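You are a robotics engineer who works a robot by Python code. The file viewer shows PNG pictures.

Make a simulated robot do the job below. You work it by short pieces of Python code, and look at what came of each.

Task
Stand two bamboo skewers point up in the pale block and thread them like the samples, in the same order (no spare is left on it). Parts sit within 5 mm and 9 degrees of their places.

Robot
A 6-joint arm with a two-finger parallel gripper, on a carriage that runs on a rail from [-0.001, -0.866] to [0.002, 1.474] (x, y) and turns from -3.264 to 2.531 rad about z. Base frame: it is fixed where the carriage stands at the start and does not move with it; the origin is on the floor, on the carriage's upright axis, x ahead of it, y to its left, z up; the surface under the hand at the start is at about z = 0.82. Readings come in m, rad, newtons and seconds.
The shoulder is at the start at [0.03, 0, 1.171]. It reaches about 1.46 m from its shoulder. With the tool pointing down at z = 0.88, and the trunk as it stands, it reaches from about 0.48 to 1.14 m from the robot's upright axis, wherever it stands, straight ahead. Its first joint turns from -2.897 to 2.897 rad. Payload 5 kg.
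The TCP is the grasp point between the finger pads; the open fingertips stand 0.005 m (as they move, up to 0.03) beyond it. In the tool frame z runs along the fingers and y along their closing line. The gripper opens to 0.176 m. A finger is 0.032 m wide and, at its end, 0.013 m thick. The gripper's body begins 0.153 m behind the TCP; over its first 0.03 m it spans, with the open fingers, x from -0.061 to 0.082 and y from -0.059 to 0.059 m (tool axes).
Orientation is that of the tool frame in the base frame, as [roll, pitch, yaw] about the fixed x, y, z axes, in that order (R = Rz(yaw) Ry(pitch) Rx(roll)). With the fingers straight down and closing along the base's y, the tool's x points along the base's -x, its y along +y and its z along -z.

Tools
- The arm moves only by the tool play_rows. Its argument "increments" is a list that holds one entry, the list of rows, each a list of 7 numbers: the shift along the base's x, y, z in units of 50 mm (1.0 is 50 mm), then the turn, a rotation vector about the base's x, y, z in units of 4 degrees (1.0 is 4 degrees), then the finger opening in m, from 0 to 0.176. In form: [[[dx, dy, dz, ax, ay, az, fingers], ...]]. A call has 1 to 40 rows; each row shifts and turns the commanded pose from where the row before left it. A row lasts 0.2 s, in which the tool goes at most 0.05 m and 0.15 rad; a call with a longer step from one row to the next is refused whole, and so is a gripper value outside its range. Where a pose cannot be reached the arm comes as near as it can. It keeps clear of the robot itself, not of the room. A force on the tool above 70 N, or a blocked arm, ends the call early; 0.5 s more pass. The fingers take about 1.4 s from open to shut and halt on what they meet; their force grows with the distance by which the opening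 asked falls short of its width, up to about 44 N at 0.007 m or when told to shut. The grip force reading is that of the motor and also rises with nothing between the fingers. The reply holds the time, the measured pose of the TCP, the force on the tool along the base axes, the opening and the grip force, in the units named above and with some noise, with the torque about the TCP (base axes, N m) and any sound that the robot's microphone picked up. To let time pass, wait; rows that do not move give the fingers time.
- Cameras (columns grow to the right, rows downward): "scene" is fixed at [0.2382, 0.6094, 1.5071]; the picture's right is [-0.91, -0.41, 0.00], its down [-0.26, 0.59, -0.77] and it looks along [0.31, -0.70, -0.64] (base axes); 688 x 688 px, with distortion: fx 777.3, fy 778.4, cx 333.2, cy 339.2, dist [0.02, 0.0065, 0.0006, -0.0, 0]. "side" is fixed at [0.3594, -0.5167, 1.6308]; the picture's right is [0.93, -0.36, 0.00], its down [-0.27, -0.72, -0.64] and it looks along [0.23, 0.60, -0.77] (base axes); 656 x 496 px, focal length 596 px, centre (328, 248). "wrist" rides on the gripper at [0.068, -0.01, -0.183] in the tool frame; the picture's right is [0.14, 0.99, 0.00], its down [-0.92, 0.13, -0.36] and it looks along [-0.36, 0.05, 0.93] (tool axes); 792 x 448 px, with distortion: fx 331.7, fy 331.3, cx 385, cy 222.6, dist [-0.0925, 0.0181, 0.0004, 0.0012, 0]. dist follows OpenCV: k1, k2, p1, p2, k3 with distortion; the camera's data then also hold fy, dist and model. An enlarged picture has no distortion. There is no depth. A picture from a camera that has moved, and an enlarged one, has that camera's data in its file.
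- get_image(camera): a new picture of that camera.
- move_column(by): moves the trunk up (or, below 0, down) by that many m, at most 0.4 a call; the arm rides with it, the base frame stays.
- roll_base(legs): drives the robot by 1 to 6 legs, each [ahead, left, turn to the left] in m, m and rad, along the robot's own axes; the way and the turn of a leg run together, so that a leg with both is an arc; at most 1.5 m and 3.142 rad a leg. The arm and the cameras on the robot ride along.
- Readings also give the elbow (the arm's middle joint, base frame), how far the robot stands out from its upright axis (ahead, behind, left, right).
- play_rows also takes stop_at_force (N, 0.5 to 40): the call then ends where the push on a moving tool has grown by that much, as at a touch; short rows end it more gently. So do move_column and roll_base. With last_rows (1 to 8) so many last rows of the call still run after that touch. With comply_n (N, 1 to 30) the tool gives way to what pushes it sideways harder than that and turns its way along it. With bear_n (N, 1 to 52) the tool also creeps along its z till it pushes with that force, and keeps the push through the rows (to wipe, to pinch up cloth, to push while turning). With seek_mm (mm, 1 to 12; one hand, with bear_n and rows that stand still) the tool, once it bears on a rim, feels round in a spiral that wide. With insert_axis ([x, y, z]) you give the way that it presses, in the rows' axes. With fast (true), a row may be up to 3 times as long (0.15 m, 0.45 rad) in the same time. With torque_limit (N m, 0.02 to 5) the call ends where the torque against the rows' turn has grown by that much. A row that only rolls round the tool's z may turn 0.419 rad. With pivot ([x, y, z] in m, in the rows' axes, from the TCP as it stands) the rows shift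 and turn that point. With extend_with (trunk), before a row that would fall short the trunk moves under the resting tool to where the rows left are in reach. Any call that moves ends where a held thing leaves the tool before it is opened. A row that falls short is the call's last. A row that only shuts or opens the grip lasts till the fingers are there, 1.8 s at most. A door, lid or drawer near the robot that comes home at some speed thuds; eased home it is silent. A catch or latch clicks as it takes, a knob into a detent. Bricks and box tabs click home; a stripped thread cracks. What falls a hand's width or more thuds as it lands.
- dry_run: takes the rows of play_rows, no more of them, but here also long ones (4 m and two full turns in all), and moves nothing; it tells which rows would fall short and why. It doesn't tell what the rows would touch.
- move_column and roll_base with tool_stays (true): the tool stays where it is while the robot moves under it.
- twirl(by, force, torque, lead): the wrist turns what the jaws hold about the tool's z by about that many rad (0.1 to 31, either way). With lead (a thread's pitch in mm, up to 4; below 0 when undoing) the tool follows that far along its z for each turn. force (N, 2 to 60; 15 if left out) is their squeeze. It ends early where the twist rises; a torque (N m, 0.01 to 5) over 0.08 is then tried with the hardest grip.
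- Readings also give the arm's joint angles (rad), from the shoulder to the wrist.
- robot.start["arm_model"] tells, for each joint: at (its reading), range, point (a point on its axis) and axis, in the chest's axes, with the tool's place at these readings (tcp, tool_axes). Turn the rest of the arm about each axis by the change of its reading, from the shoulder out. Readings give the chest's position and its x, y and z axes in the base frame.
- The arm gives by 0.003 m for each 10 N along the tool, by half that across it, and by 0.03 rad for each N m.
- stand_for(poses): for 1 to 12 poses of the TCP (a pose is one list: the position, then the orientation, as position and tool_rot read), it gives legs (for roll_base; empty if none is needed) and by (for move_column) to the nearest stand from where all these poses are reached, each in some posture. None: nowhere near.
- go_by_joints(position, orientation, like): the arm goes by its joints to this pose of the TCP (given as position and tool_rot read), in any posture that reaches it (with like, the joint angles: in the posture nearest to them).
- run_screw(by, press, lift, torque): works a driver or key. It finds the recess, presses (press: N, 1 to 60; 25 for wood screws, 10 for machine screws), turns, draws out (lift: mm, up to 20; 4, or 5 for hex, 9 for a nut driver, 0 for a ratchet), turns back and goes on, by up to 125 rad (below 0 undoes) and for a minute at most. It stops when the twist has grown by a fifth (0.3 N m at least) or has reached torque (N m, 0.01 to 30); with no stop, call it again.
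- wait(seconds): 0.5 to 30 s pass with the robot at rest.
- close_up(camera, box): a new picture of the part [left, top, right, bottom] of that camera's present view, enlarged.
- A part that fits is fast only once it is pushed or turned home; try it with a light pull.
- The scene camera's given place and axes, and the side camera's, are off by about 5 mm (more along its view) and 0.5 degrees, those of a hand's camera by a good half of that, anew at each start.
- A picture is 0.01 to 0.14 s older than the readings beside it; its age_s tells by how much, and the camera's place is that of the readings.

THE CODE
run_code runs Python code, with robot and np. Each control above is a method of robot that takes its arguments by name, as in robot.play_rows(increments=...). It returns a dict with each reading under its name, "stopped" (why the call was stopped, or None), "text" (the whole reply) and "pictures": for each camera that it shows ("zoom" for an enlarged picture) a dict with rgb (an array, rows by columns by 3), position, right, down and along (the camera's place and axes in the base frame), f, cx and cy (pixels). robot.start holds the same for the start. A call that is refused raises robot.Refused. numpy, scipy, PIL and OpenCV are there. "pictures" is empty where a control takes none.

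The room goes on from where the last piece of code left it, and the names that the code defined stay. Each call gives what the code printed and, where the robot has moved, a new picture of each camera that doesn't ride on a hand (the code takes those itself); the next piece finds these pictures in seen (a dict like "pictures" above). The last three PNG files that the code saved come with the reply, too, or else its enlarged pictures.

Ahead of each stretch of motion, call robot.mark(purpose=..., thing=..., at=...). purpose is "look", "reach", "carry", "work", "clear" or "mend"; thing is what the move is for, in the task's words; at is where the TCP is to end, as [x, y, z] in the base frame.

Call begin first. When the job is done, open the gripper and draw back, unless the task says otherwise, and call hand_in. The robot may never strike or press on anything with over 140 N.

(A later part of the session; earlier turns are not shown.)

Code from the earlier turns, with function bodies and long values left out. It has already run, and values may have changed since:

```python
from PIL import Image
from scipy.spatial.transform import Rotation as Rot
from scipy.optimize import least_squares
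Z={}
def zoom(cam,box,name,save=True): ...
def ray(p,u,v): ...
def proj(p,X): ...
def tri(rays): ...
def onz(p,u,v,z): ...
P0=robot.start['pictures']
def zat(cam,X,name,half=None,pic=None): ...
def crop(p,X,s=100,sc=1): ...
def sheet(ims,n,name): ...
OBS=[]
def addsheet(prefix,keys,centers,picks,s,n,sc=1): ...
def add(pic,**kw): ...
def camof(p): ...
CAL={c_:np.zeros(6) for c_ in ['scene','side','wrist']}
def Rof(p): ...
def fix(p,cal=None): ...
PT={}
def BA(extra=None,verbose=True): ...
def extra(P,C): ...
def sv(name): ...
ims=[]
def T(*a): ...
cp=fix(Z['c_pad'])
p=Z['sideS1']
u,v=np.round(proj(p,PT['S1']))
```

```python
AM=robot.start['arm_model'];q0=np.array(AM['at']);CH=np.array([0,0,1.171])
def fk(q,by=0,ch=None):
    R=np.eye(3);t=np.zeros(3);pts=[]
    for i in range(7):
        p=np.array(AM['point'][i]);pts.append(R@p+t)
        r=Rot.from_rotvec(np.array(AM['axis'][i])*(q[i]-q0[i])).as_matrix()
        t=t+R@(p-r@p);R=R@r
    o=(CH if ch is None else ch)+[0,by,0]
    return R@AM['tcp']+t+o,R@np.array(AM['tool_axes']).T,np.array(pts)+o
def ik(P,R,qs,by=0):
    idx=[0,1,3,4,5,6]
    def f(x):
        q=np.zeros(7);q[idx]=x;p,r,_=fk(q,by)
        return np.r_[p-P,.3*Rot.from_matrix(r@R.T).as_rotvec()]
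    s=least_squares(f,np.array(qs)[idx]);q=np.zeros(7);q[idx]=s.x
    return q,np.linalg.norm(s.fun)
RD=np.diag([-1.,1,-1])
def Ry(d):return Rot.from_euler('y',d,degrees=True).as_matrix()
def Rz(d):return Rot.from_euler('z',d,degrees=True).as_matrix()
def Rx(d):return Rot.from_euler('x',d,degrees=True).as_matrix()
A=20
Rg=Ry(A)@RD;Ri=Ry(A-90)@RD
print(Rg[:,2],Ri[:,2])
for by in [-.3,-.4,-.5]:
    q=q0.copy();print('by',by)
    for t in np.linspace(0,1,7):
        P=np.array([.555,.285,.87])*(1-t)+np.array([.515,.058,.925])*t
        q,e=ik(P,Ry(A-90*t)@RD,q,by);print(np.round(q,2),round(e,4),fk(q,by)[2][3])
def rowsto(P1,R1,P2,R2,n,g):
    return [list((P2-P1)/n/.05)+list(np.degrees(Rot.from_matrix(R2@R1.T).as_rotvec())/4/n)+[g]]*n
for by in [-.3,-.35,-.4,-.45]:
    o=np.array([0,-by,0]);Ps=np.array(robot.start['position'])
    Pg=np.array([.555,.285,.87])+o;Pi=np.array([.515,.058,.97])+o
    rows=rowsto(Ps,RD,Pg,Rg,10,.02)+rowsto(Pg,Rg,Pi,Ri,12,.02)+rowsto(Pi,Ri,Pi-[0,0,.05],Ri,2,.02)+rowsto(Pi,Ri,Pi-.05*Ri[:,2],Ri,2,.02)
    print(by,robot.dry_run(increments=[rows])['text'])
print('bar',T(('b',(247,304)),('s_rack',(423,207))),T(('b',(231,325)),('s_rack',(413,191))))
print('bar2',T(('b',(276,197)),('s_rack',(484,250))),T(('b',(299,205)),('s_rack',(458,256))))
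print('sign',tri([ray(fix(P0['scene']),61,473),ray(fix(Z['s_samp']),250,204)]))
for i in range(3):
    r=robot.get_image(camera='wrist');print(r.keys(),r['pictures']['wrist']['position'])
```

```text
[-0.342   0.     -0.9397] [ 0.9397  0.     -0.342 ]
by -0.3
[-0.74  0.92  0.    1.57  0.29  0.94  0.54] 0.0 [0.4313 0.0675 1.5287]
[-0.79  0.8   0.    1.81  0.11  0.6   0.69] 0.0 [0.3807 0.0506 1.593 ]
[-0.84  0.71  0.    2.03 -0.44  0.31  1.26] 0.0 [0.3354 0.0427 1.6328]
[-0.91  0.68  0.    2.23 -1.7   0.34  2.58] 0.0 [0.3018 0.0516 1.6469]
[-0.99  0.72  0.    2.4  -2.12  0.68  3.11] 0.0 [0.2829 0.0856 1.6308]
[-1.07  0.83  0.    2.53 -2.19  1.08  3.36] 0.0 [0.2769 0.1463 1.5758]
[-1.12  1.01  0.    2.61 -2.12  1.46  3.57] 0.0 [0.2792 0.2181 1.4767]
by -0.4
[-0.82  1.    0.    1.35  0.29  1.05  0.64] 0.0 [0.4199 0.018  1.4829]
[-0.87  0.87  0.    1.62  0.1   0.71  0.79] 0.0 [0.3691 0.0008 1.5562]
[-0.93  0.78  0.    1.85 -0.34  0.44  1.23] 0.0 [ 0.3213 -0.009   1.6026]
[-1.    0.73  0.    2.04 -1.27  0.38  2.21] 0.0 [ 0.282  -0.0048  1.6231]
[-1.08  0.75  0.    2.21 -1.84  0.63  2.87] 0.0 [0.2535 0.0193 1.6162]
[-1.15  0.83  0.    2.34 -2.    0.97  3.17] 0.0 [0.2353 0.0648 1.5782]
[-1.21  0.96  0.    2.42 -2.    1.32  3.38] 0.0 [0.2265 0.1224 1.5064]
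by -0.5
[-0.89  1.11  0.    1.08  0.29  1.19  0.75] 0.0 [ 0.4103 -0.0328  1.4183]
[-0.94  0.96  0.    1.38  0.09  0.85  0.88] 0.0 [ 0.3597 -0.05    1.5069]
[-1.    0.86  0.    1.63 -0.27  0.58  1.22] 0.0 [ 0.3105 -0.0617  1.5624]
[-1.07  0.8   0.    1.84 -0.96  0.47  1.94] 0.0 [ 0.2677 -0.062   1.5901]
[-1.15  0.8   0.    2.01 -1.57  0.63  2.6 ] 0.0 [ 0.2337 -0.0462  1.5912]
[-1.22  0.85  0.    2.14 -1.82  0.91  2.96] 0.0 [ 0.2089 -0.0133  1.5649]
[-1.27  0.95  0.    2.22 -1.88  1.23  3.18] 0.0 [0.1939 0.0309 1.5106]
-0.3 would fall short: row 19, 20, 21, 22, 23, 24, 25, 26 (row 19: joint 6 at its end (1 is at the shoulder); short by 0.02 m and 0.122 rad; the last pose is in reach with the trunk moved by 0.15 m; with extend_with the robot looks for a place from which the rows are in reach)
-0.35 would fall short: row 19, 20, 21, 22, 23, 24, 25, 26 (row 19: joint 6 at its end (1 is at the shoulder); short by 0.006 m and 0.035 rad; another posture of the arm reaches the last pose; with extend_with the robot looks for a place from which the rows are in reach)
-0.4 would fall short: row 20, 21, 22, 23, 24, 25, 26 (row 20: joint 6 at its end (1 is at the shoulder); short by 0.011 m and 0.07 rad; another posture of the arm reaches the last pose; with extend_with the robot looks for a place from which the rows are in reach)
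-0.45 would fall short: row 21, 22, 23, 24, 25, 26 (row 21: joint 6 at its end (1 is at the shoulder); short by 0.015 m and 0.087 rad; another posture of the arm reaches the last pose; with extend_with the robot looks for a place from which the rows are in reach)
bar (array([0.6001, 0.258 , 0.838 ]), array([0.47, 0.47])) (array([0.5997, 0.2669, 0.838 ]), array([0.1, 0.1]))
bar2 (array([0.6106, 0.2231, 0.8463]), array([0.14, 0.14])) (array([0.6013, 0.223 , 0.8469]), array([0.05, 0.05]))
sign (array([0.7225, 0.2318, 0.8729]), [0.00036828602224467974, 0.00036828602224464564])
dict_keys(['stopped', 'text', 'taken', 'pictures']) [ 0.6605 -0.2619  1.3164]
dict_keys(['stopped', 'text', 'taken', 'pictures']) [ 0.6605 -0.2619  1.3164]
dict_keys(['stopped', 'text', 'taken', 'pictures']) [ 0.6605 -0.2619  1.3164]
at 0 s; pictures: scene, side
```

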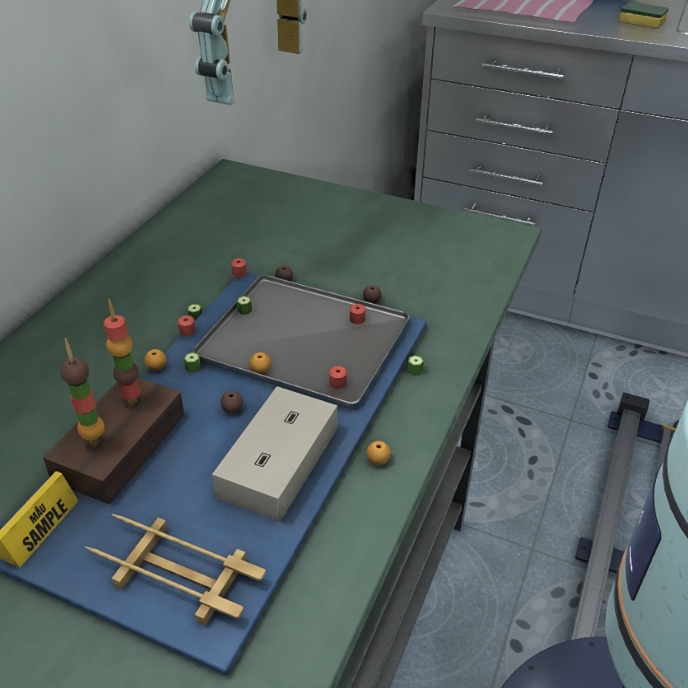

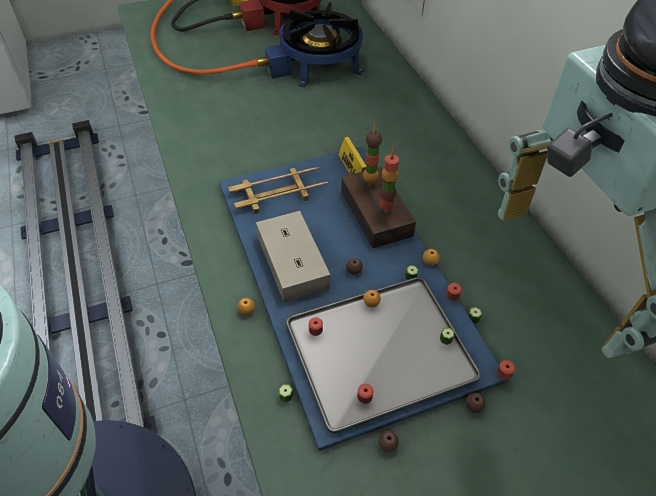

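```python
RF=Rz(180)@RD
Rg=Ry(A)@RF;Ri=Ry(A-90)@RF
for by in [-.42]:
    q,e=ik(np.array([.728,-.252,1.135]),RD,q0,by);print(q)
    for t in np.linspace(0,1,7):
        P=np.array([.728,-.252,1.135])*(1-t)+np.array([.555,.285,.87])*t
        q,e=ik(P,Ry(A*t)@Rz(180*t)@RD,q,by);print(np.round(q,2),round(e,4))
    for t in np.linspace(0,1,7):
        P=np.array([.555,.285,.87])*(1-t)+np.array([.515,.058,.925])*t
        q,e=ik(P,Ry(A-90*t)@RF,q,by);print(np.round(q,2),round(e,4))
    o=np.array([0,-by,0]);Ps=np.array(robot.start['position'])
    Pg=np.array([.555,.285,.87])+o;Pi=np.array([.515,.058,.97])+o;Pm=(Ps+Pg)/2;Rm=Rz(90)@RD
    rows=rowsto(Ps,RD,Pm,Rm,6,.02)+rowsto(Pm,Rm,Pg,Rg,6,.02)+rowsto(Pg,Rg,Pi,Ri,12,.02)+rowsto(Pi,Ri,Pi-[0,0,.05],Ri,2,.02)+rowsto(Pi,Ri,Pi-.05*Ri[:,2],Ri,2,.02)
    print(by,robot.dry_run(increments=[rows])['text'])

def poly(pts,rad):
    pts=[np.array(p,float) for p in pts];out=[pts[0]]
    if np.isscalar(rad): rad=[rad]*len(pts)
    def line(a,b):
        n=max(2,int(np.linalg.norm(b-a)/.0005));return [a+(b-a)*t for t in np.linspace(0,1,n)[1:]]
    for i in range(1,len(pts)-1):
        a,b,c=pts[i-1:i+2];la=np.linalg.norm(b-a);lc=np.linalg.norm(c-b)
        r=rad[i-1];r=(r,r) if np.isscalar(r) else r
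        p=b+(a-b)/la*min(r[0],la*(1 if i==1 else .5));n=b+(c-b)/lc*min(r[1],lc*(1 if i==len(pts)-2 else .5))
        out+=line(out[-1],p)
        out+=[(1-t)**2*p+2*t*(1-t)*b+t*t*n for t in np.linspace(0,1,150)[1:]]
    out+=line(out[-1],pts[-1]);out=np.array(out)
    s=np.r_[0,np.cumsum(np.linalg.norm(np.diff(out,axis=0),axis=1)+1e-12)]
    ss=np.linspace(0,s[-1],600)
    return np.stack([np.interp(ss,s,out[:,j]) for j in range(3)],1)
def sm(t,a,b,e=.25):
    t=np.clip((t-a)/(b-a),0,1);v=1/(1-e)
    return np.where(t<e,v*t*t/(2*e),np.where(t>1-e,1-v*(1-t)**2/(2*e),v*(t-e/2)))
S={'P':np.array([.7289,-.2519,1.135]),'R':RD.copy(),'g':.176}
def plan(pts,R=None,g=None,rad=.04,rot=(0,1),gr=(0,.5),v=.2,w=.68,acc=.4,Rf=None):
    X=poly([S['P']]+list(pts),rad);t=np.linspace(0,1,len(X));u=sm(t,*rot)
    R=S['R'] if R is None else R
    if Rf is None:
        rv=Rot.from_matrix(R@S['R'].T).as_rotvec();R0=S['R'].copy();Rf=lambda x:Rot.from_rotvec(rv*x).as_matrix()@R0
    Rs=Rot.from_matrix(np.array([Rf(x) for x in u]))
    dl=np.linalg.norm(np.diff(X,axis=0),axis=1);da=(Rs[1:]*Rs[:-1].inv()).magnitude()
    c=np.r_[0,np.cumsum(np.maximum(dl/v,da/w)+1e-12)];L=c[-1];ta=v/acc
    Tt=L+ta if L>ta else 2*np.sqrt(L*ta)
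    n=max(1,int(np.ceil(Tt/.2)))
    tt=np.interp(sm(np.arange(1,n+1)/n,0,1,min(.5,ta/Tt))*L,c,t)
    g=S['g'] if g is None else g
    return [(np.array([np.interp(x,t,X[:,j]) for j in range(3)]),Rf(float(sm(x,*rot))),g if x>=gr[0] else S['g']) for x in tt]
def torows(poses):
    P,R=S['P'],S['R'];rows=[]
    for p,r,g in poses:
        rows.append([float(x) for x in np.r_[(p-P)/.05,np.degrees(Rot.from_matrix(r@R.T).as_rotvec())/4,g]]);P,R=p,r
    return rows
LOG=[]
def meas(r): return np.array(r['position']),Rot.from_euler('xyz',r['tool_rot']).as_matrix()
def report(r):
    LOG.append(r);S['r']=r;P,R=meas(r)
    print('t',r['clock'],'pos',P,'err mm',np.round((P-S['P'])*1000,1),'rot err',np.round(np.degrees(Rot.from_matrix(R@S['R'].T).as_rotvec()),2),'F',r['contact_force'],'T',r['ft_torque'],'w',r['gripper_width'],r['grip_force'],'STOP',r['stopped'])
def run(poses,**kw):
    r=robot.play_rows(increments=[torows(poses)],**kw)
    S['P'],S['R'],S['g']=poses[-1];report(r)
    if r['stopped']: S['P'],S['R']=meas(r);print(r['text'])
    return r
def hold(n=1,g=None): return [(S['P'],S['R'],S['g'] if g is None else g)]*n
```

```text
[-0.2362  0.4575  0.      1.8064 -0.      0.8776  0.2362]
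[-0.24  0.46  0.    1.81 -0.    0.88  0.24] 0.0
[-0.36  0.52  0.    1.81  0.03  0.87 -0.18] 0.0
[-0.47  0.6   0.    1.77  0.07  0.88 -0.62] 0.0
[-0.58  0.69  0.    1.71  0.12  0.9  -1.08] 0.0
[-0.67  0.79  0.    1.61  0.18  0.94 -1.54] 0.0
[-0.76  0.9   0.    1.48  0.24  0.99 -2.01] 0.0
[-0.83  1.02  0.    1.3   0.29  1.08 -2.48] 0.0
[-0.83  1.02  0.    1.3   0.29  1.08 -2.48] 0.0
[-0.88  0.89  0.    1.57  0.1   0.74 -2.33] 0.0
[-0.95  0.79  0.    1.81 -0.32  0.46 -1.91] 0.0
[-1.02  0.75  0.    2.   -1.2   0.4  -0.99] 0.0
[-1.1   0.76  0.    2.17 -1.79  0.63 -0.33] 0.0
[-1.17  0.83  0.    2.3  -1.96  0.95 -0.01] 0.0
[-1.23  0.96  0.    2.38 -1.98  1.29  0.19] 0.0
-0.42 every row is in reach
at 0 s; pictures: scene, side
```

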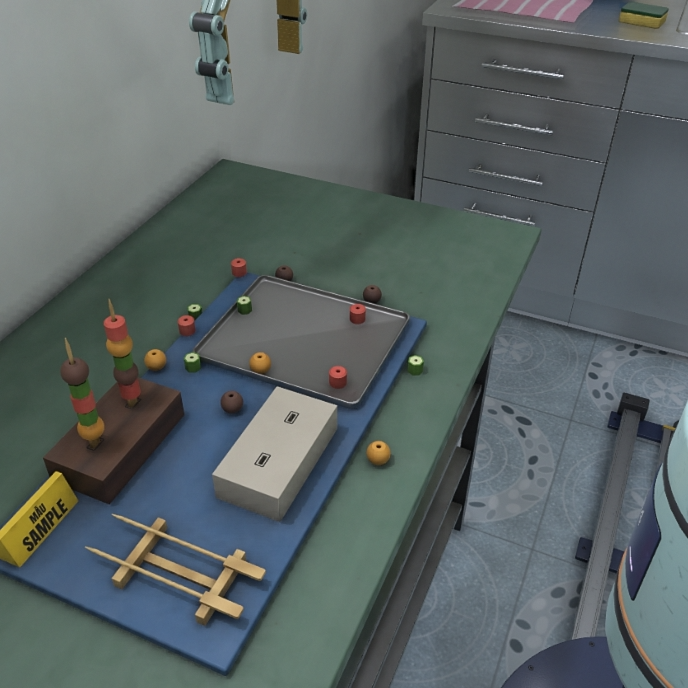

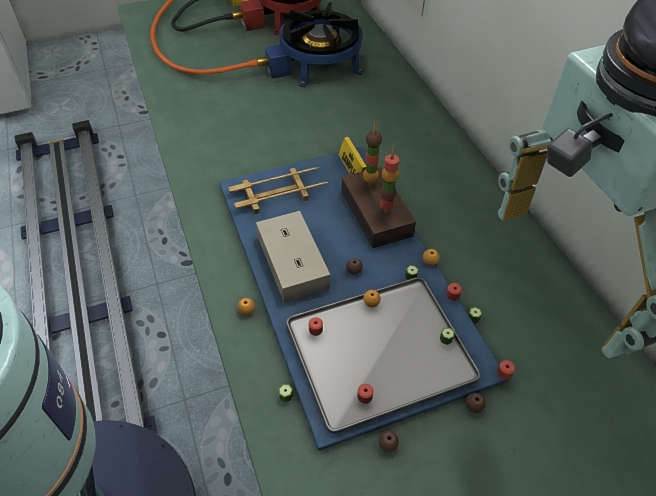

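```python
robot.mark(purpose='reach',thing='first bamboo skewer',at=[0.552,0.241,0.872])
r=robot.roll_base(legs=[[0,-0.42,0]],tool_stays=True)
print(r['text']);report(r)
w=robot.get_image(camera='wrist')['pictures']['wrist'];print({k:v for k,v in w.items() if k!='rgb'})
zoom('wrist',[590,0,792,160],'w_rack1')
for k in ['K1','K2','K3','K4','S1','S2','T1','T2']: print(k,proj(fix(Z['w_rack1']),PT[k]))
```

```text
clock: 9.1
position: [0.7286, -0.2484, 1.1345]
tool_rot: [-3.141, -0.001, -3.141]
contact_force: [0.0, -1.1, -0.5]
ft_torque: [-0.02, 0.04, 0.0]
gripper_width: 0.176
grip_force: 0.0
joint angles: [-0.236, 0.461, 0.0, 1.803, 0.0, 0.88, 0.236]
elbow: [0.3509, -0.3375, 1.734]
trunk travel left (down, up): [-0.138, 0.212]
robot x, y, heading: [0.0001, -0.4123, -0.002]
stands out: [0.795, 0.247, 2.12, 0.68]
chest position: [-0.0005, -0.4179, 1.1722]
chest axes: [[1.0, 0.0, -0.0001], [0.0, 1.0, -0.0001], [0.0001, 0.0001, 1.0]]
t 9.1 pos [ 0.7286 -0.2484  1.1345] err mm [-0.3  3.5 -0.5] rot err [-0.03  0.06  0.03] F [0.0, -1.1, -0.5] T [-0.02, 0.04, 0.0] w 0.176 0.0 STOP None
{'position': array([ 0.6613, -0.2567,  1.3169]), 'right': array([-0.1385,  0.9904, -0.0004]), 'down': array([0.9236, 0.1293, 0.3607]), 'along': array([ 0.3573,  0.0496, -0.9327]), 'f': 331.7, 'cx': 385.0, 'cy': 222.6, 'fy': 331.3, 'dist': array([-0.0925,  0.0181,  0.0004,  0.0012,  0.    ]), 'model': 'radial', 'age_s': 0.084}
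w_rack1 (447, 792, 3) 792.0 -307.6 602.4
K1 [318.2717   6.0842]
K2 [252.944  194.5033]
K3 [531.7776 237.7765]
K4 [617.0767  56.2237]
S1 [362.5982 115.8107]
S2 [497.9392 137.9796]
T1 [538.9491 410.3439]
T2 [610.4912 420.2263]
at 9 s; pictures: scene, side, w_rack1.png
```

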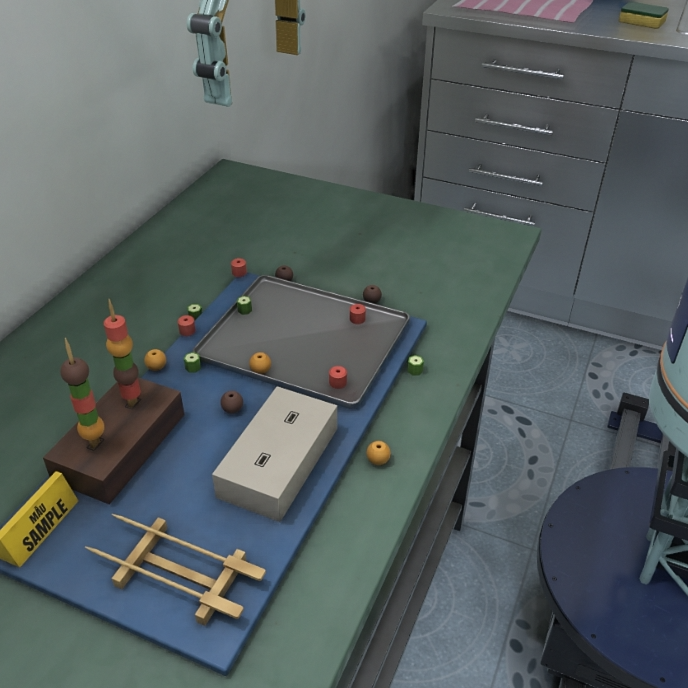

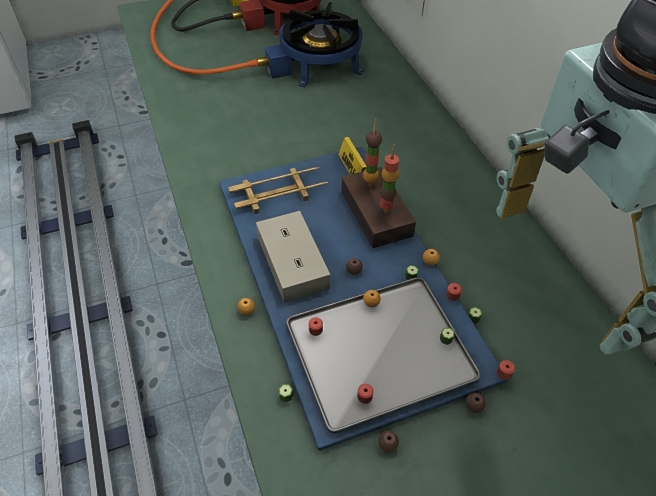

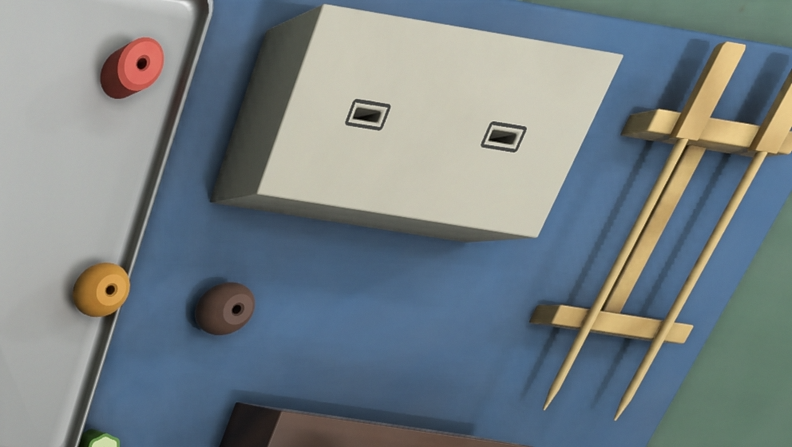

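```python
BY=-.417
S['P']=np.array([.7287,-.2484,1.1347])
Pg1=np.array([.555,.241,.874])
pre=Pg1-.035*Rg[:,2]
ps=plan([[.585,.20,1.04],pre-.04*Rg[:,2],pre],g=.018,rad=[.2,.03],rot=(0,.88),Rf=lambda t:Ry(A*t)@Rz(180*t)@RD,gr=(0,1))
print(len(ps),robot.dry_run(increments=[torows(ps)])['text'])
r=run(ps);print(r['joint angles'])
Z['w1']=robot.get_image(camera='wrist')['pictures']['wrist'];sv('w1')
def zf(cam,X,name,half=None,save=True):
    p=zat(cam,np.array(X),name,half,fix(P0[cam]))
    if save: sv(name)
    return p
zf('scene',[.55,.241,.885],'c1');zf('side',[.55,.241,.885],'s1');
```

```text
30 every row is in reach
t 15.5 pos [0.5675 0.24   0.9072] err mm [ 0.5 -1.   0.3] rot err [-0.19  0.05  0.07] F [-0.1, 0.2, 0.6] T [0.01, -0.01, 0.03] w 0.0176 0.0 STOP None
[-0.791, 0.949, 0.0, 1.384, 0.276, 1.077, -2.517]
at 15 s; pictures: scene, side, w1.png, c1.png, s1.png
```

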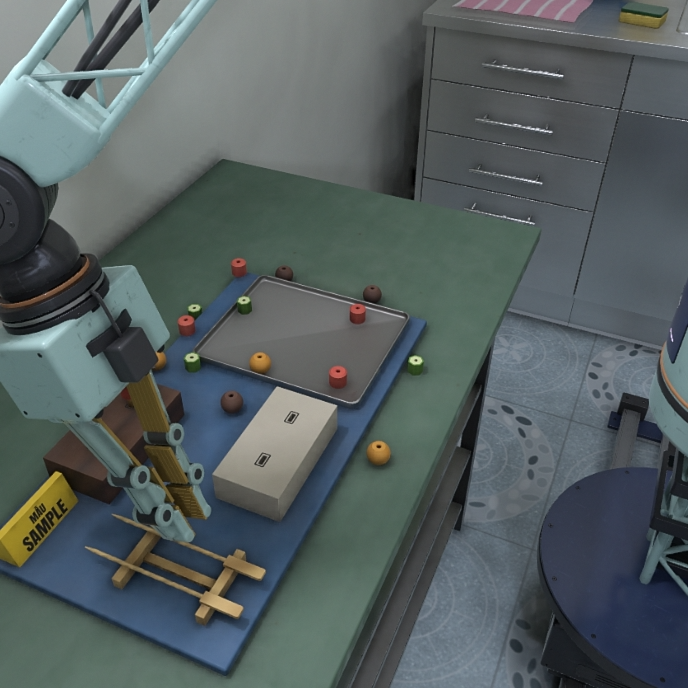

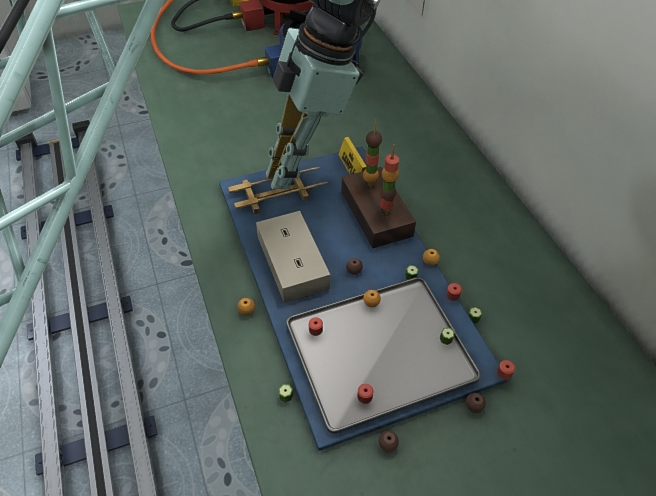

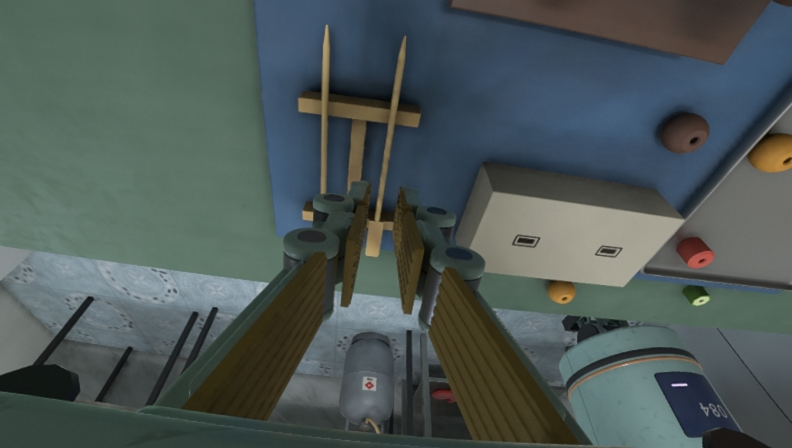

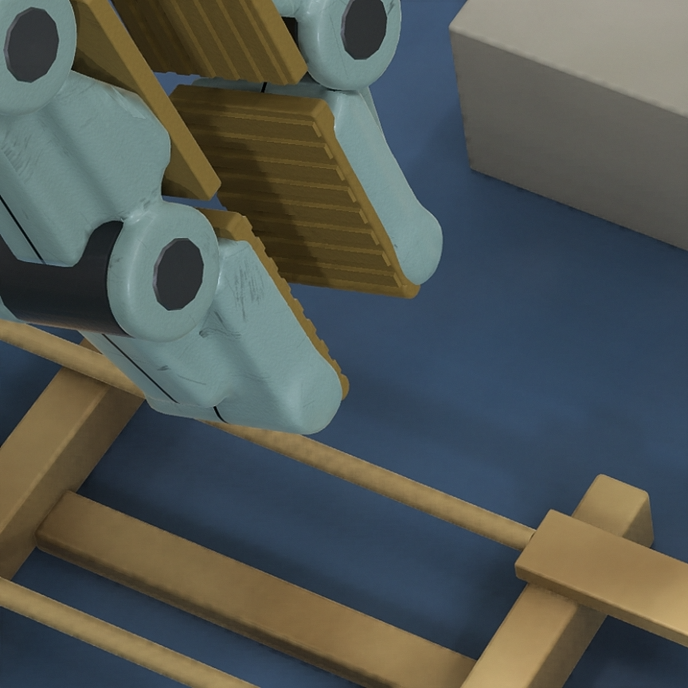

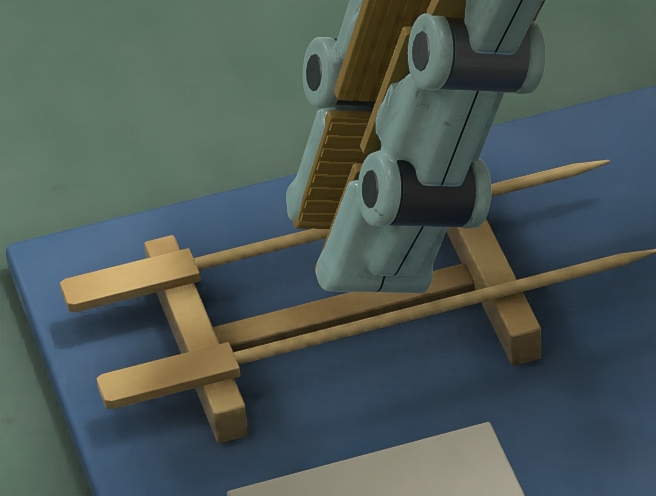

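```python
def tool(X): return S['R'].T@(np.array(X)-S['P'])
X,e=T(('c1',(347,395)),('s1',(298,227)));print(X,e,tool(X))
X,e=T(('c1',(240,213)),('s1',(331,112)));print(X,e,tool(X))
def onplane(p,uv,P,n):
    o,d=ray(p,*uv);return o+d*((P-o)@n)/(d@n)
for uv in [(411,299),(322,100),(173,92)]: print(tool(onplane(fix(Z['c1']),uv,S['P']-[0,.0088,0],np.array([0,1,0]))))
zoom('wrist',[270,10,490,135],'w1a');zoom('wrist',[450,100,792,310],'w1b');zoom('wrist',[300,170,470,266],'w1c')
for k in ['T1','T2']: print(k,proj(fix(Z['w1a']),PT[k]))
for k in ['K1','K2','K3','K4','S1','S2','B1','R1','O3']: print(k,proj(fix(Z['w1b']),PT[k]))
```

```text
[0.5435 0.2505 0.8871] [0.27 0.27] [-0.0153 -0.0095  0.0266]
[0.5569 0.2515 0.9277] [0.3 0.3] [-0.0166 -0.0105 -0.0161]
[-0.018   0.0088  0.0238]
[-0.0231  0.0088 -0.0219]
[ 0.0093  0.0088 -0.02  ]
w1a (447, 792, 3) 1092.0 414.7 737.6
w1b (447, 792, 3) 627.7 -79.5 261.9
w1c (447, 792, 3) 1528.8 396.3 245.1
T1 [469.1097  97.4813]
T2 [201.9423  57.8489]
K1 [387.4025 386.3332]
K2 [521.1836 251.9664]
K3 [121.3645 200.0716]
K4 [ 59.3914 348.2835]
S1 [353.8406 315.1865]
S2 [185.1394 294.4352]
B1 [545.7719  91.3159]
R1 [562.2428 337.1832]
O3 [266.4844 408.6357]
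at 15 s; pictures: w1a.png, w1b.png, w1c.png
```

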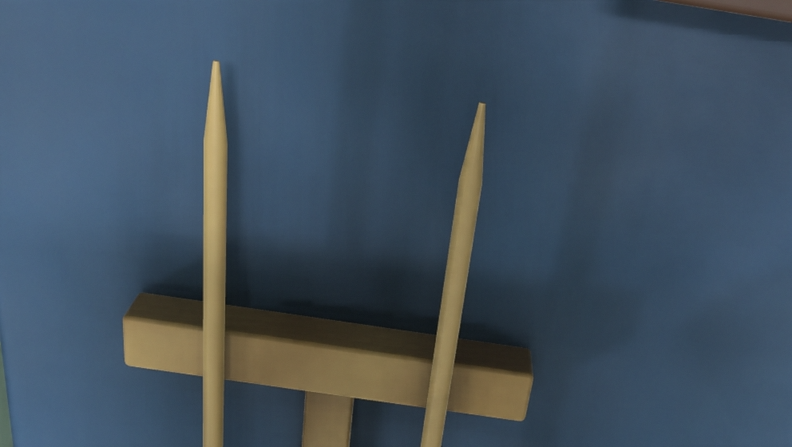

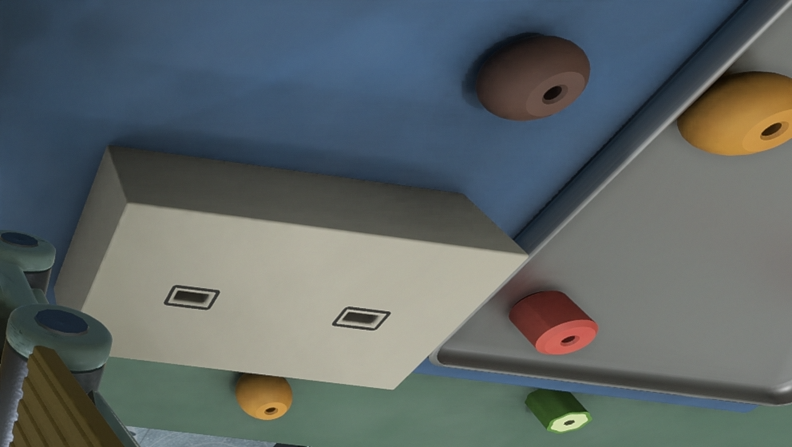

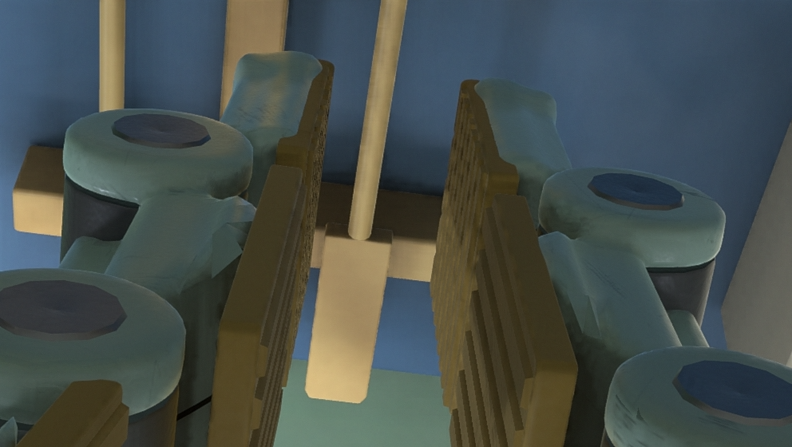

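```python
STOP={}   # name -> (P,R,g) reading
PICSTOP={}
def stop(name,pics,r=None):
    r=r or S['r'];P,R=meas(r);STOP[name]=(P,R,r['gripper_width'])
    for p in pics: PICSTOP[p]=name
stop('0',['w0','w_rack','w_parts'],robot.start);stop('0b',['w_rack1'],LOG[0]);stop('1',['w1','w1a','w1b','w1c','c1','s1'])
ms=[(STOP[PICSTOP[n]][1].T@(Z[n]['position']-STOP[PICSTOP[n]][0]),STOP[PICSTOP[n]][1].T@Rof(Z[n])) for n in ['w0','w_rack1','w1']]
MP=np.mean([m[0] for m in ms],0);MR=Rot.from_matrix([m[1] for m in ms]).mean().as_matrix();print([m[0] for m in ms])
add('w_rack1',K1=(323.5,5),K2=(257.5,194),K3=(537,237),K4=(623.5,54.5),S1=(368,114.5),S2=(503.5,136.5),T1=(544.5,409.5),T2=(616,419.5),R1=(143,62.5),O1=(111,289.5),B1=(237.5,308.5))
add('w1a',T1=(482.5,103),T2=(216,61.5))
add('w1b',K1=(395,389),K2=(528.5,254.5),K3=(127,202.5),S1=(361,318.5),S2=(192,297.5),B1=(554,95),R1=(571,340.5),O3=(272,411.5),O1=(773,130.5),G4=(570,423))
KOBS=[] # (knuckle index, sx, sy, pic,u,v)
def addk(pic,*L):
    for j,sx,sy,u,v in L: KOBS.append((j,sx,sy,pic,u,v))
addk('c1',(0,-1,-1,180,272),(1,-1,-1,32,44),(0,-1,1,364,25))
addk('s1',(0,-1,1,371,189),(1,-1,1,421,51),(0,-1,-1,313,73))
addk('w1c',(0,1,-1,161,130),(1,1,-1,60,308),(0,1,1,635,191),(1,1,1,738,392))
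KN=np.array([.02,.015,-.022,.02,.02,-.06]);DS={};EXT={}
def wcam(p,P,R):
    d=CAL['wrist'];q=dict(p);q['position']=P+R@(MP+MR@d[:3])
    q['right'],q['down'],q['along']=(R@MR@Rot.from_rotvec(d[3:]).as_matrix()).T;return q
def tpose(st):
    P,R,g=STOP[st];d=DS.get(st,np.zeros(6));return P+d[:3],Rot.from_rotvec(d[3:]).as_matrix()@R
def cam(n): return fix(Z[n]) if camof(Z[n])!='wrist' else wcam(Z[n],*tpose(PICSTOP[n]))
def BA2(verbose=True):
    global KN
    vid=lambda n:camof(Z[n]) if camof(Z[n])!='wrist' else PICSTOP[n]
    V={n:vid(n) for n in {o[1] for o in OBS}}
    names=sorted({o[0] for o in OBS if len({V[q[1]] for q in OBS if q[0]==o[0]})>1})
    obs=[o for o in OBS if o[0] in names];sts=list(STOP);cams=['scene','side','wrist']
    X0=[tri([ray(cam(o[1]),o[2],o[3]) for o in obs if o[0]==n])[0] for n in names]
    al=[(o[1],o[2],o[3]) for o in obs]+[o[3:] for o in KOBS];no=len(obs)
    ci=np.array([cams.index(camof(Z[o[0]])) for o in al]);pi=np.array([names.index(o[0]) for o in obs])
    si=np.array([sts.index(PICSTOP.get(o[0],'0')) for o in al]);iw=ci==2
    Rs=np.array([Rof(Z[o[0]]) for o in al]);Ps=np.array([Z[o[0]]['position'] for o in al])
    ds=np.array([Rof(Z[o[0]]).T@ray(Z[o[0]],o[1],o[2])[1] for o in al])
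    SP=np.array([STOP[s_][0] for s_ in sts]);SR=np.array([STOP[s_][1] for s_ in sts]);SG=np.array([STOP[s_][2] for s_ in sts])
    kj,kx,ky=np.array([o[:3] for o in KOBS]).T;ns=len(sts)
    sig=np.array([[.004,.004,.008,.007,.007,.007]]*2+[[.0025,.0025,.004,.004,.004,.004]]);ss=np.array([.0004]*3+[.001]*3+[.001,.001])
    def un(x): return x[:18].reshape(3,6),x[18:24].reshape(2,3),x[24:24+8*ns].reshape(-1,8),x[24+8*ns:].reshape(-1,3)
    def ores(x):
        C,K,D,X=un(x);tp=SP+D[:,:3];tr=Rot.from_rotvec(D[:,3:6]).as_matrix()@SR
        k=si[no:];kl=np.stack([kx*K[kj,0],ky*(K[kj,1]+SG[k]/2+D[k,6]),K[kj,2]+D[k,7]],1)
        W=np.r_[X[pi],tp[k]+np.einsum('nij,nj->ni',tr[k],kl)]
        R_=Rs.copy();P_=Ps.copy();R_[iw]=tr[si[iw]]@MR;P_[iw]=tp[si[iw]]+tr[si[iw]]@MP
        loc=np.einsum('nji,nj->ni',R_,W-P_)-C[ci,:3]
        return np.cross(Rot.from_rotvec(C[ci,3:]).inv().apply(loc),ds)
    def res(x):
        C,K,D,X=un(x)
        return np.r_[(ores(x)/.00025).ravel(),(C/sig).ravel(),(D/ss).ravel(),extra(dict(zip(names,X)),None)]
    s=least_squares(res,np.r_[np.ravel([CAL[c_] for c_ in cams]),KN,np.zeros(8*ns),np.ravel(X0)],x_scale=.001,loss='soft_l1',f_scale=2)
    C,K,D,X=un(s.x);KN=K.ravel();e=np.linalg.norm(ores(s.x),axis=1)*1000
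    for i,c_ in enumerate(cams): CAL[c_]=C[i];print(c_,C[i])
    for i,s_ in enumerate(sts): DS[s_]=D[i,:6];print('stop',s_,np.round(D[i]*1000,2))
    print('KN',KN,np.round(e[no:],2))
    for i,n in enumerate(names):
        PT[n]=X[i]
        if verbose: print(n,X[i],np.round(e[:no][pi==i],2))
BA2()
```

```text
[array([ 0.0679, -0.0103, -0.1821]), array([ 0.0675, -0.0084, -0.1823]), array([ 0.0677, -0.0083, -0.1829])]
scene [ 0.0002 -0.0002 -0.0052  0.0053  0.0041  0.0024]
side [ 0.0041  0.0038  0.0015  0.0028  0.0024 -0.0035]
wrist [ 0.0019 -0.0025  0.0019  0.0016 -0.0031  0.0078]
stop 0 [ 0.02 -0.17 -0.03  0.21 -0.28 -0.27 -0.    0.  ]
stop 0b [ 0.1   0.22 -0.03 -0.07 -0.22 -0.66 -0.    0.  ]
stop 1 [-0.14 -0.02  0.08  0.29 -0.54  0.38  0.   -0.  ]
KN [ 0.0171  0.018  -0.0165  0.017   0.0192 -0.0663] [0.18 0.12 0.07 0.16 0.07 0.38 0.12 0.17 0.16 0.13]
B1 [0.6266 0.0397 0.8542] [0.17 0.22 0.09 0.13 0.16 0.22]
B2 [ 0.5576 -0.2504  0.8423] [0.08 0.07]
B3 [ 0.6982 -0.243   0.8423] [0.04 0.06 0.07]
D1 [0.6748 0.0737 0.8708] [0.27 0.18]
D3 [0.7552 0.221  0.8699] [0.56 0.44]
G1 [ 0.7114 -0.0055  0.8489] [0.05 0.09 0.05]
G2 [ 0.7069 -0.1363  0.8528] [0.04 0.08 0.1 ]
G3 [ 0.7739 -0.1096  0.8369] [0.08 0.21 0.27]
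G4 [ 0.4483 -0.1312  0.8371] [0.03 0.19 0.2 ]
K1 [0.4956 0.0188 0.8708] [0.28 0.24 0.26 0.1  0.33]
K2 [0.5747 0.0188 0.8706] [0.23 0.2  0.22 0.13 0.2 ]
K3 [0.575  0.1677 0.8705] [0.21 0.19 0.29 0.14 0.23]
K4 [0.4958 0.168  0.8706] [0.08 0.04 0.13 0.02]
O1 [ 0.6264 -0.0337  0.858 ] [0.12 0.1  0.21 0.08 0.07 0.14]
O2 [0.7561 0.0123 0.8541] [0.17 0.08 0.19]
O3 [0.4361 0.0337 0.8425] [0.08 0.07 0.06]
R1 [ 0.5246 -0.0505  0.8571] [0.13 0.11 0.31 0.22 0.21]
R2 [ 0.552  -0.1804  0.857 ] [0.06 0.04]
R3 [ 0.7579 -0.0656  0.8527] [0.04 0.07 0.04]
R4 [ 0.7613 -0.2173  0.8528] [0.09 0.06 0.13]
S1 [0.535  0.0583 0.871 ] [0.06 0.05 0.04 0.04 0.08]
S2 [0.5353 0.1281 0.871 ] [0.06 0.15 0.04 0.05 0.13]
T1 [0.6556 0.2404 0.8469] [0.1  0.13 0.3  0.13 0.04]
T2 [0.6556 0.2845 0.8469] [0.34 0.17 0.16 0.11 0.17]
TA [0.7154 0.1823 1.0229] [0.13 0.13]
TB [0.7151 0.1122 1.0229] [0.12 0.13]
at 15 s; pictures: none, as the robot has not moved
```

```python
print(T(('c_pad',(348,204)),('s_pad',(371,293))),T(('c_pad',(313,259)),('s_pad',(363,268))))
print(T(('c_pad',(209,418)),('s_pad',(331,199))),T(('c_pad',(170.5,477)),('s_pad',(323,174))))
print('bar',T(('b',(231,325)),('s_rack',(413,191))))
tp,tr=tpose('1');print(tp,S['P'])
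X,e=T(('c1',(347,395)),('s1',(298,227)));print(tr.T@(X-tp))
for uv in [(331,63),(463,80)]: print(tr.T@(onplane(cam('w1c'),uv,tp+.0155*tr[:,0],tr[:,0])-tp))
for uv in [(411,299),(322,100)]: print(tr.T@(onplane(cam('c1'),uv,tp-.0155*tr[:,0],tr[:,0])-tp))
for uv in [(223,420)]: print(tr.T@(onplane(cam('c1'),uv,tp,tr[:,0])-tp))
for k in ['TA']: print('sample tip in tool frame at grasp',Rg.T@(PT[k]-np.array([.554,.2407,.868])))
```

```text
(array([0.5175, 0.2354, 0.8493]), array([0.04, 0.04])) (array([0.518 , 0.2468, 0.8489]), array([0.31, 0.31]))
(array([0.5176, 0.2793, 0.8491]), array([0.15, 0.15])) (array([0.5181, 0.2908, 0.8491]), array([0.18, 0.18]))
bar (array([0.5994, 0.2667, 0.8361]), array([0.13, 0.13]))
[0.5674 0.24   0.9073] [0.567  0.241  0.9069]
[-0.0151 -0.0106  0.029 ]
[ 0.0155 -0.0095  0.0289]
[0.0155 0.0092 0.0288]
[-0.0155  0.0095  0.0286]
[-0.0155  0.0136 -0.0128]
[-0.     -0.0222  0.0246]
sample tip in tool frame at grasp [ 0.0987  0.0584 -0.2008]
at 15 s; pictures: none, as the robot has not moved
```

```python
Pg1=np.array([.554,.2417,.871])
robot.mark(purpose='reach',thing='first bamboo skewer',at=Pg1.tolist())
ps=plan([Pg1],v=.06,acc=.15)
r=run(ps,stop_at_force=10)
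if not r['stopped']:
    r=run(hold(1,0.0))
zf('scene',[.55,.241,.86],'c2');zf('side',[.56,.241,.86],'s2');zoom('wrist',[230,30,560,290],'w2');stop('2',['c2','s2','w2'])
```

```text
t 17.6 pos [0.5549 0.242  0.8699] err mm [ 0.9  0.3 -1.1] rot err [-0.09 -0.12  0.03] F [-0.3, 0.0, -1.6] T [-0.03, -0.01, 0.01] w 0.0176 0.1 STOP None
t 18.4 pos [0.5548 0.242  0.87  ] err mm [ 0.8  0.3 -1. ] rot err [-0.09 -0.12  0.03] F [-0.9, -0.6, 0.0] T [0.01, 0.01, 0.01] w 0.0038 38.6 STOP None
w2 (447, 792, 3) 542.7 378.7 333.5
at 18 s; pictures: scene, side, c2.png, s2.png, w2.png
```

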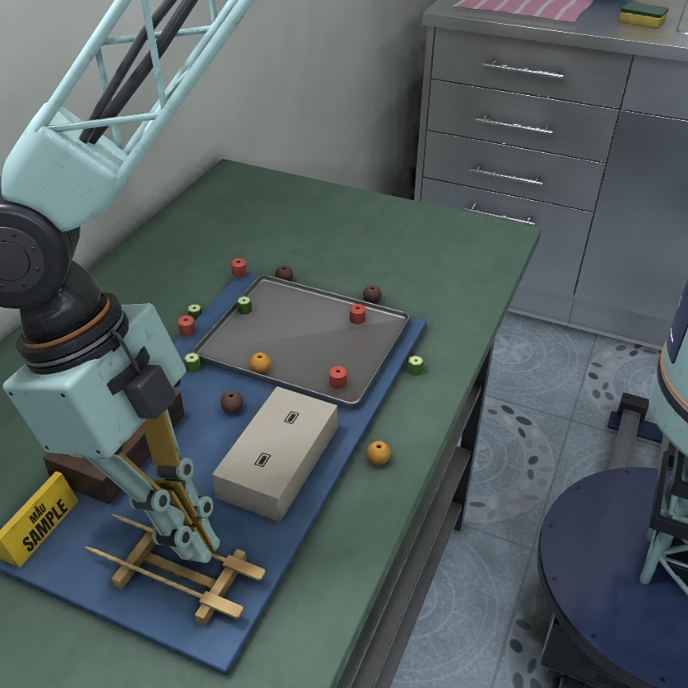

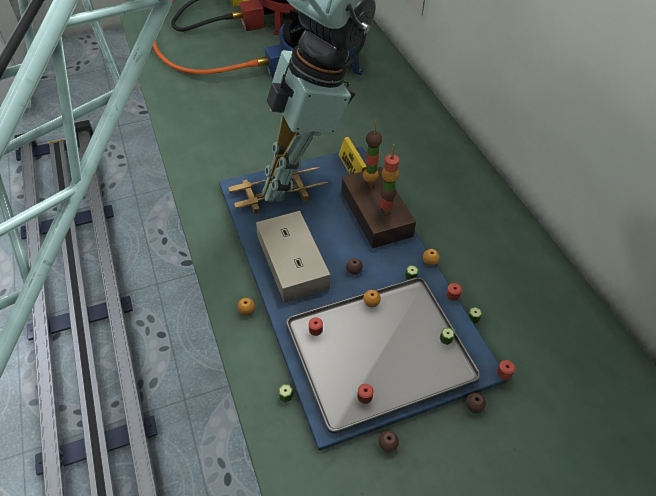

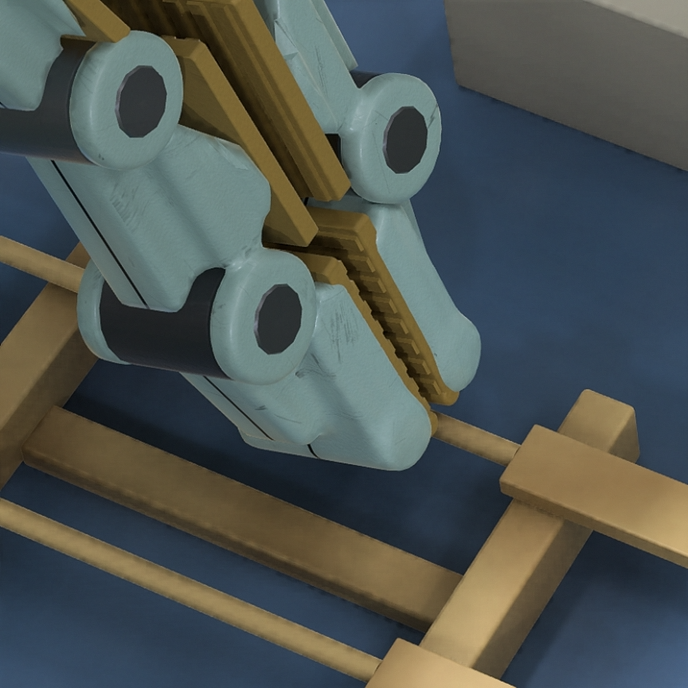

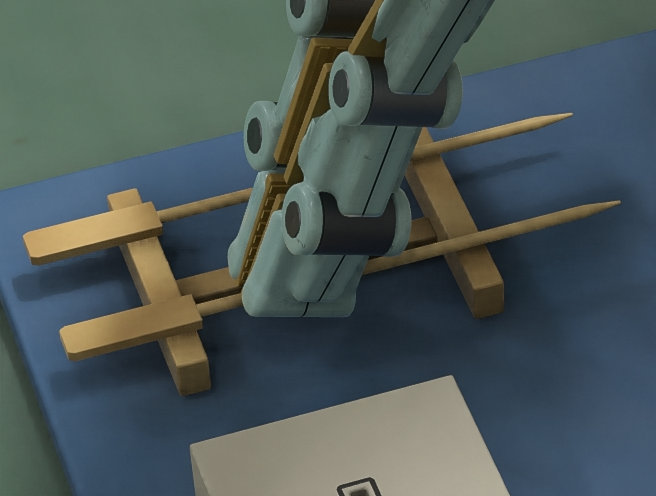

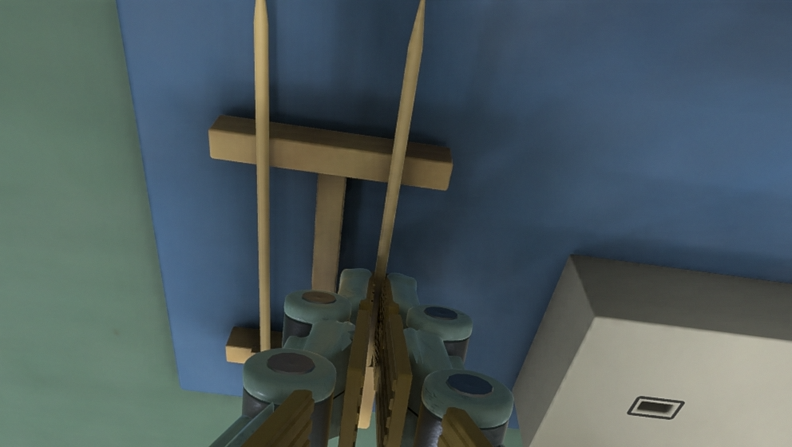

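```python
addk('c2',(0,-1,-1,278,319),(1,-1,-1,141,101),(0,-1,1,405.5,140))
addk('s2',(0,-1,1,293.5,218.5),(1,-1,1,340.5,88.5),(0,-1,-1,254,136))
add('s2',T2=(572,114.5));add('w2',K3=(594.5,317),S2=(655.5,407))
P,R=meas(r);E=R.T@(np.array([.476,.2417,.847])-P);print(E)
tgt=PT['S1']+[0,0,.007]-Ri@E;print(tgt)
ps=plan([[.554,.2417,.99],[tgt[0],tgt[1],.99],tgt],R=Ri,rad=[(.09,.08),(.08,.025)],rot=(.06,.9),v=.16,w=.45)
for p,R_,g in ps: print(p,p+R_@E)
print(robot.dry_run(increments=[torows(ps)])['text'])
```

```text
[-0.0663  0.0002  0.0484]
[0.5121 0.0586 0.9568]
[0.554  0.2417 0.8787] [0.4752 0.2415 0.8558]
[0.554  0.2417 0.9017] [0.4754 0.2415 0.8779]
[0.5536 0.2398 0.9258] [0.4773 0.2396 0.8955]
[0.5529 0.2367 0.9398] [0.4795 0.2365 0.9029]
[0.552  0.2329 0.9503] [0.4822 0.2327 0.907 ]
[0.5509 0.2282 0.9594] [0.4852 0.2279 0.9102]
[0.5495 0.2221 0.9676] [0.4884 0.2219 0.9128]
[0.5478 0.2147 0.9747] [0.4918 0.2145 0.9148]
[0.5459 0.2063 0.9804] [0.4954 0.2061 0.9157]
[0.5438 0.1971 0.9847] [0.4991 0.1969 0.9158]
[0.5416 0.1874 0.9875] [0.5032 0.1872 0.915 ]
[0.5393 0.1774 0.9892] [0.5074 0.1772 0.9136]
[0.537  0.1673 0.9899] [0.5119 0.1671 0.9118]
[0.5347 0.1572 0.99  ] [0.5166 0.157  0.9099]
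[0.5324 0.1471 0.99  ] [0.5214 0.1469 0.9087]
[0.5301 0.137  0.99  ] [0.5263 0.1368 0.908 ]
[0.5278 0.1269 0.9899] [0.5312 0.1266 0.9079]
[0.5251 0.1151 0.9894] [0.5357 0.1149 0.9081]
[0.5214 0.0991 0.988 ] [0.5392 0.0988 0.9079]
[0.5152 0.0718 0.9813] [0.538  0.0715 0.9025]
[0.5121 0.0586 0.9645] [0.535  0.0583 0.8856]
[0.5121 0.0586 0.9568] [0.535  0.0583 0.878 ]
every row is in reach
at 18 s; pictures: scene, side
```

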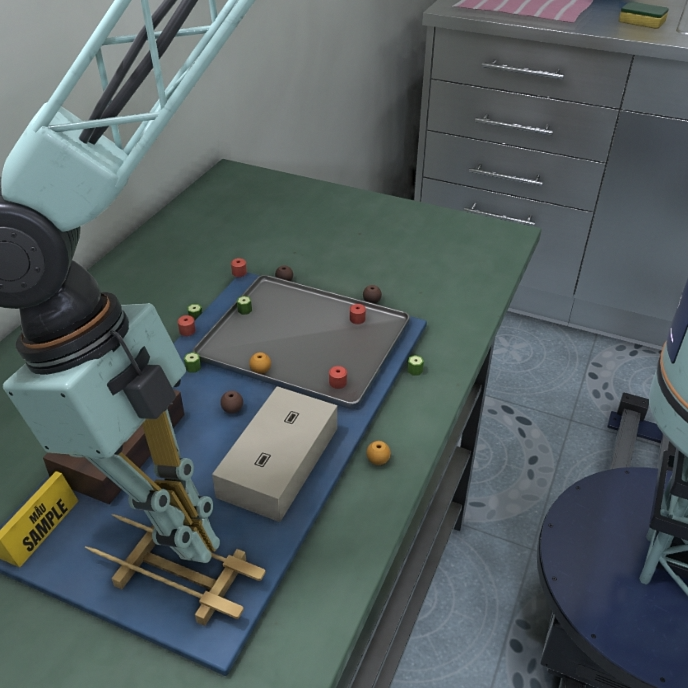

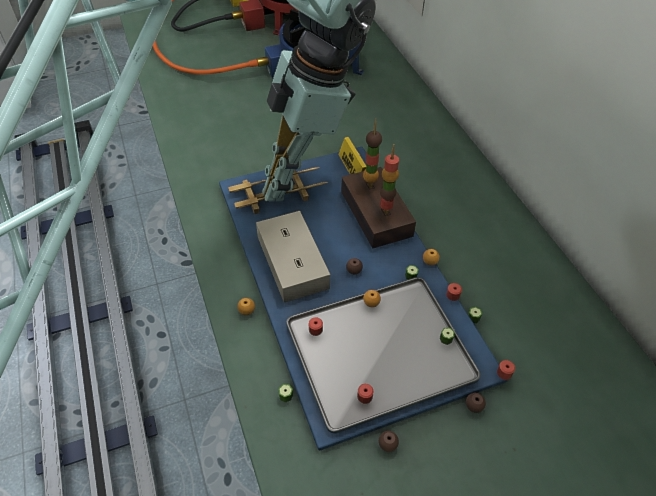

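```python
ps=plan([[.554,.2417,.99],[tgt[0],tgt[1],.99],tgt],R=Ri,rad=[(.09,.08),(.08,.025)],rot=(.06,.93),v=.11,w=.45,acc=.2)
robot.mark(purpose='carry',thing='first bamboo skewer',at=(tgt-[0,0,.035]).tolist())
r=run(ps);print(r['joint angles'])
zf('scene',PT['S1']+[0,0,.065],'c3');zf('side',PT['S1']+[0,0,.08],'s3');zoom('wrist',[100,0,700,340],'w3');stop('3',['c3','s3','w3'])
```

```text
t 23.7 pos [0.512  0.0591 0.9568] err mm [-0.1  0.5 -0. ] rot err [-0.03  0.1   0.09] F [-0.8, -0.2, -0.5] T [0.01, -0.01, 0.04] w 0.0035 38.4 STOP None
[-1.227, 0.895, 0.0, 2.407, -1.967, 1.278, 0.155]
w3 (447, 792, 3) 393.6 376.4 294.9
at 24 s; pictures: scene, side, c3.png, s3.png, w3.png
```

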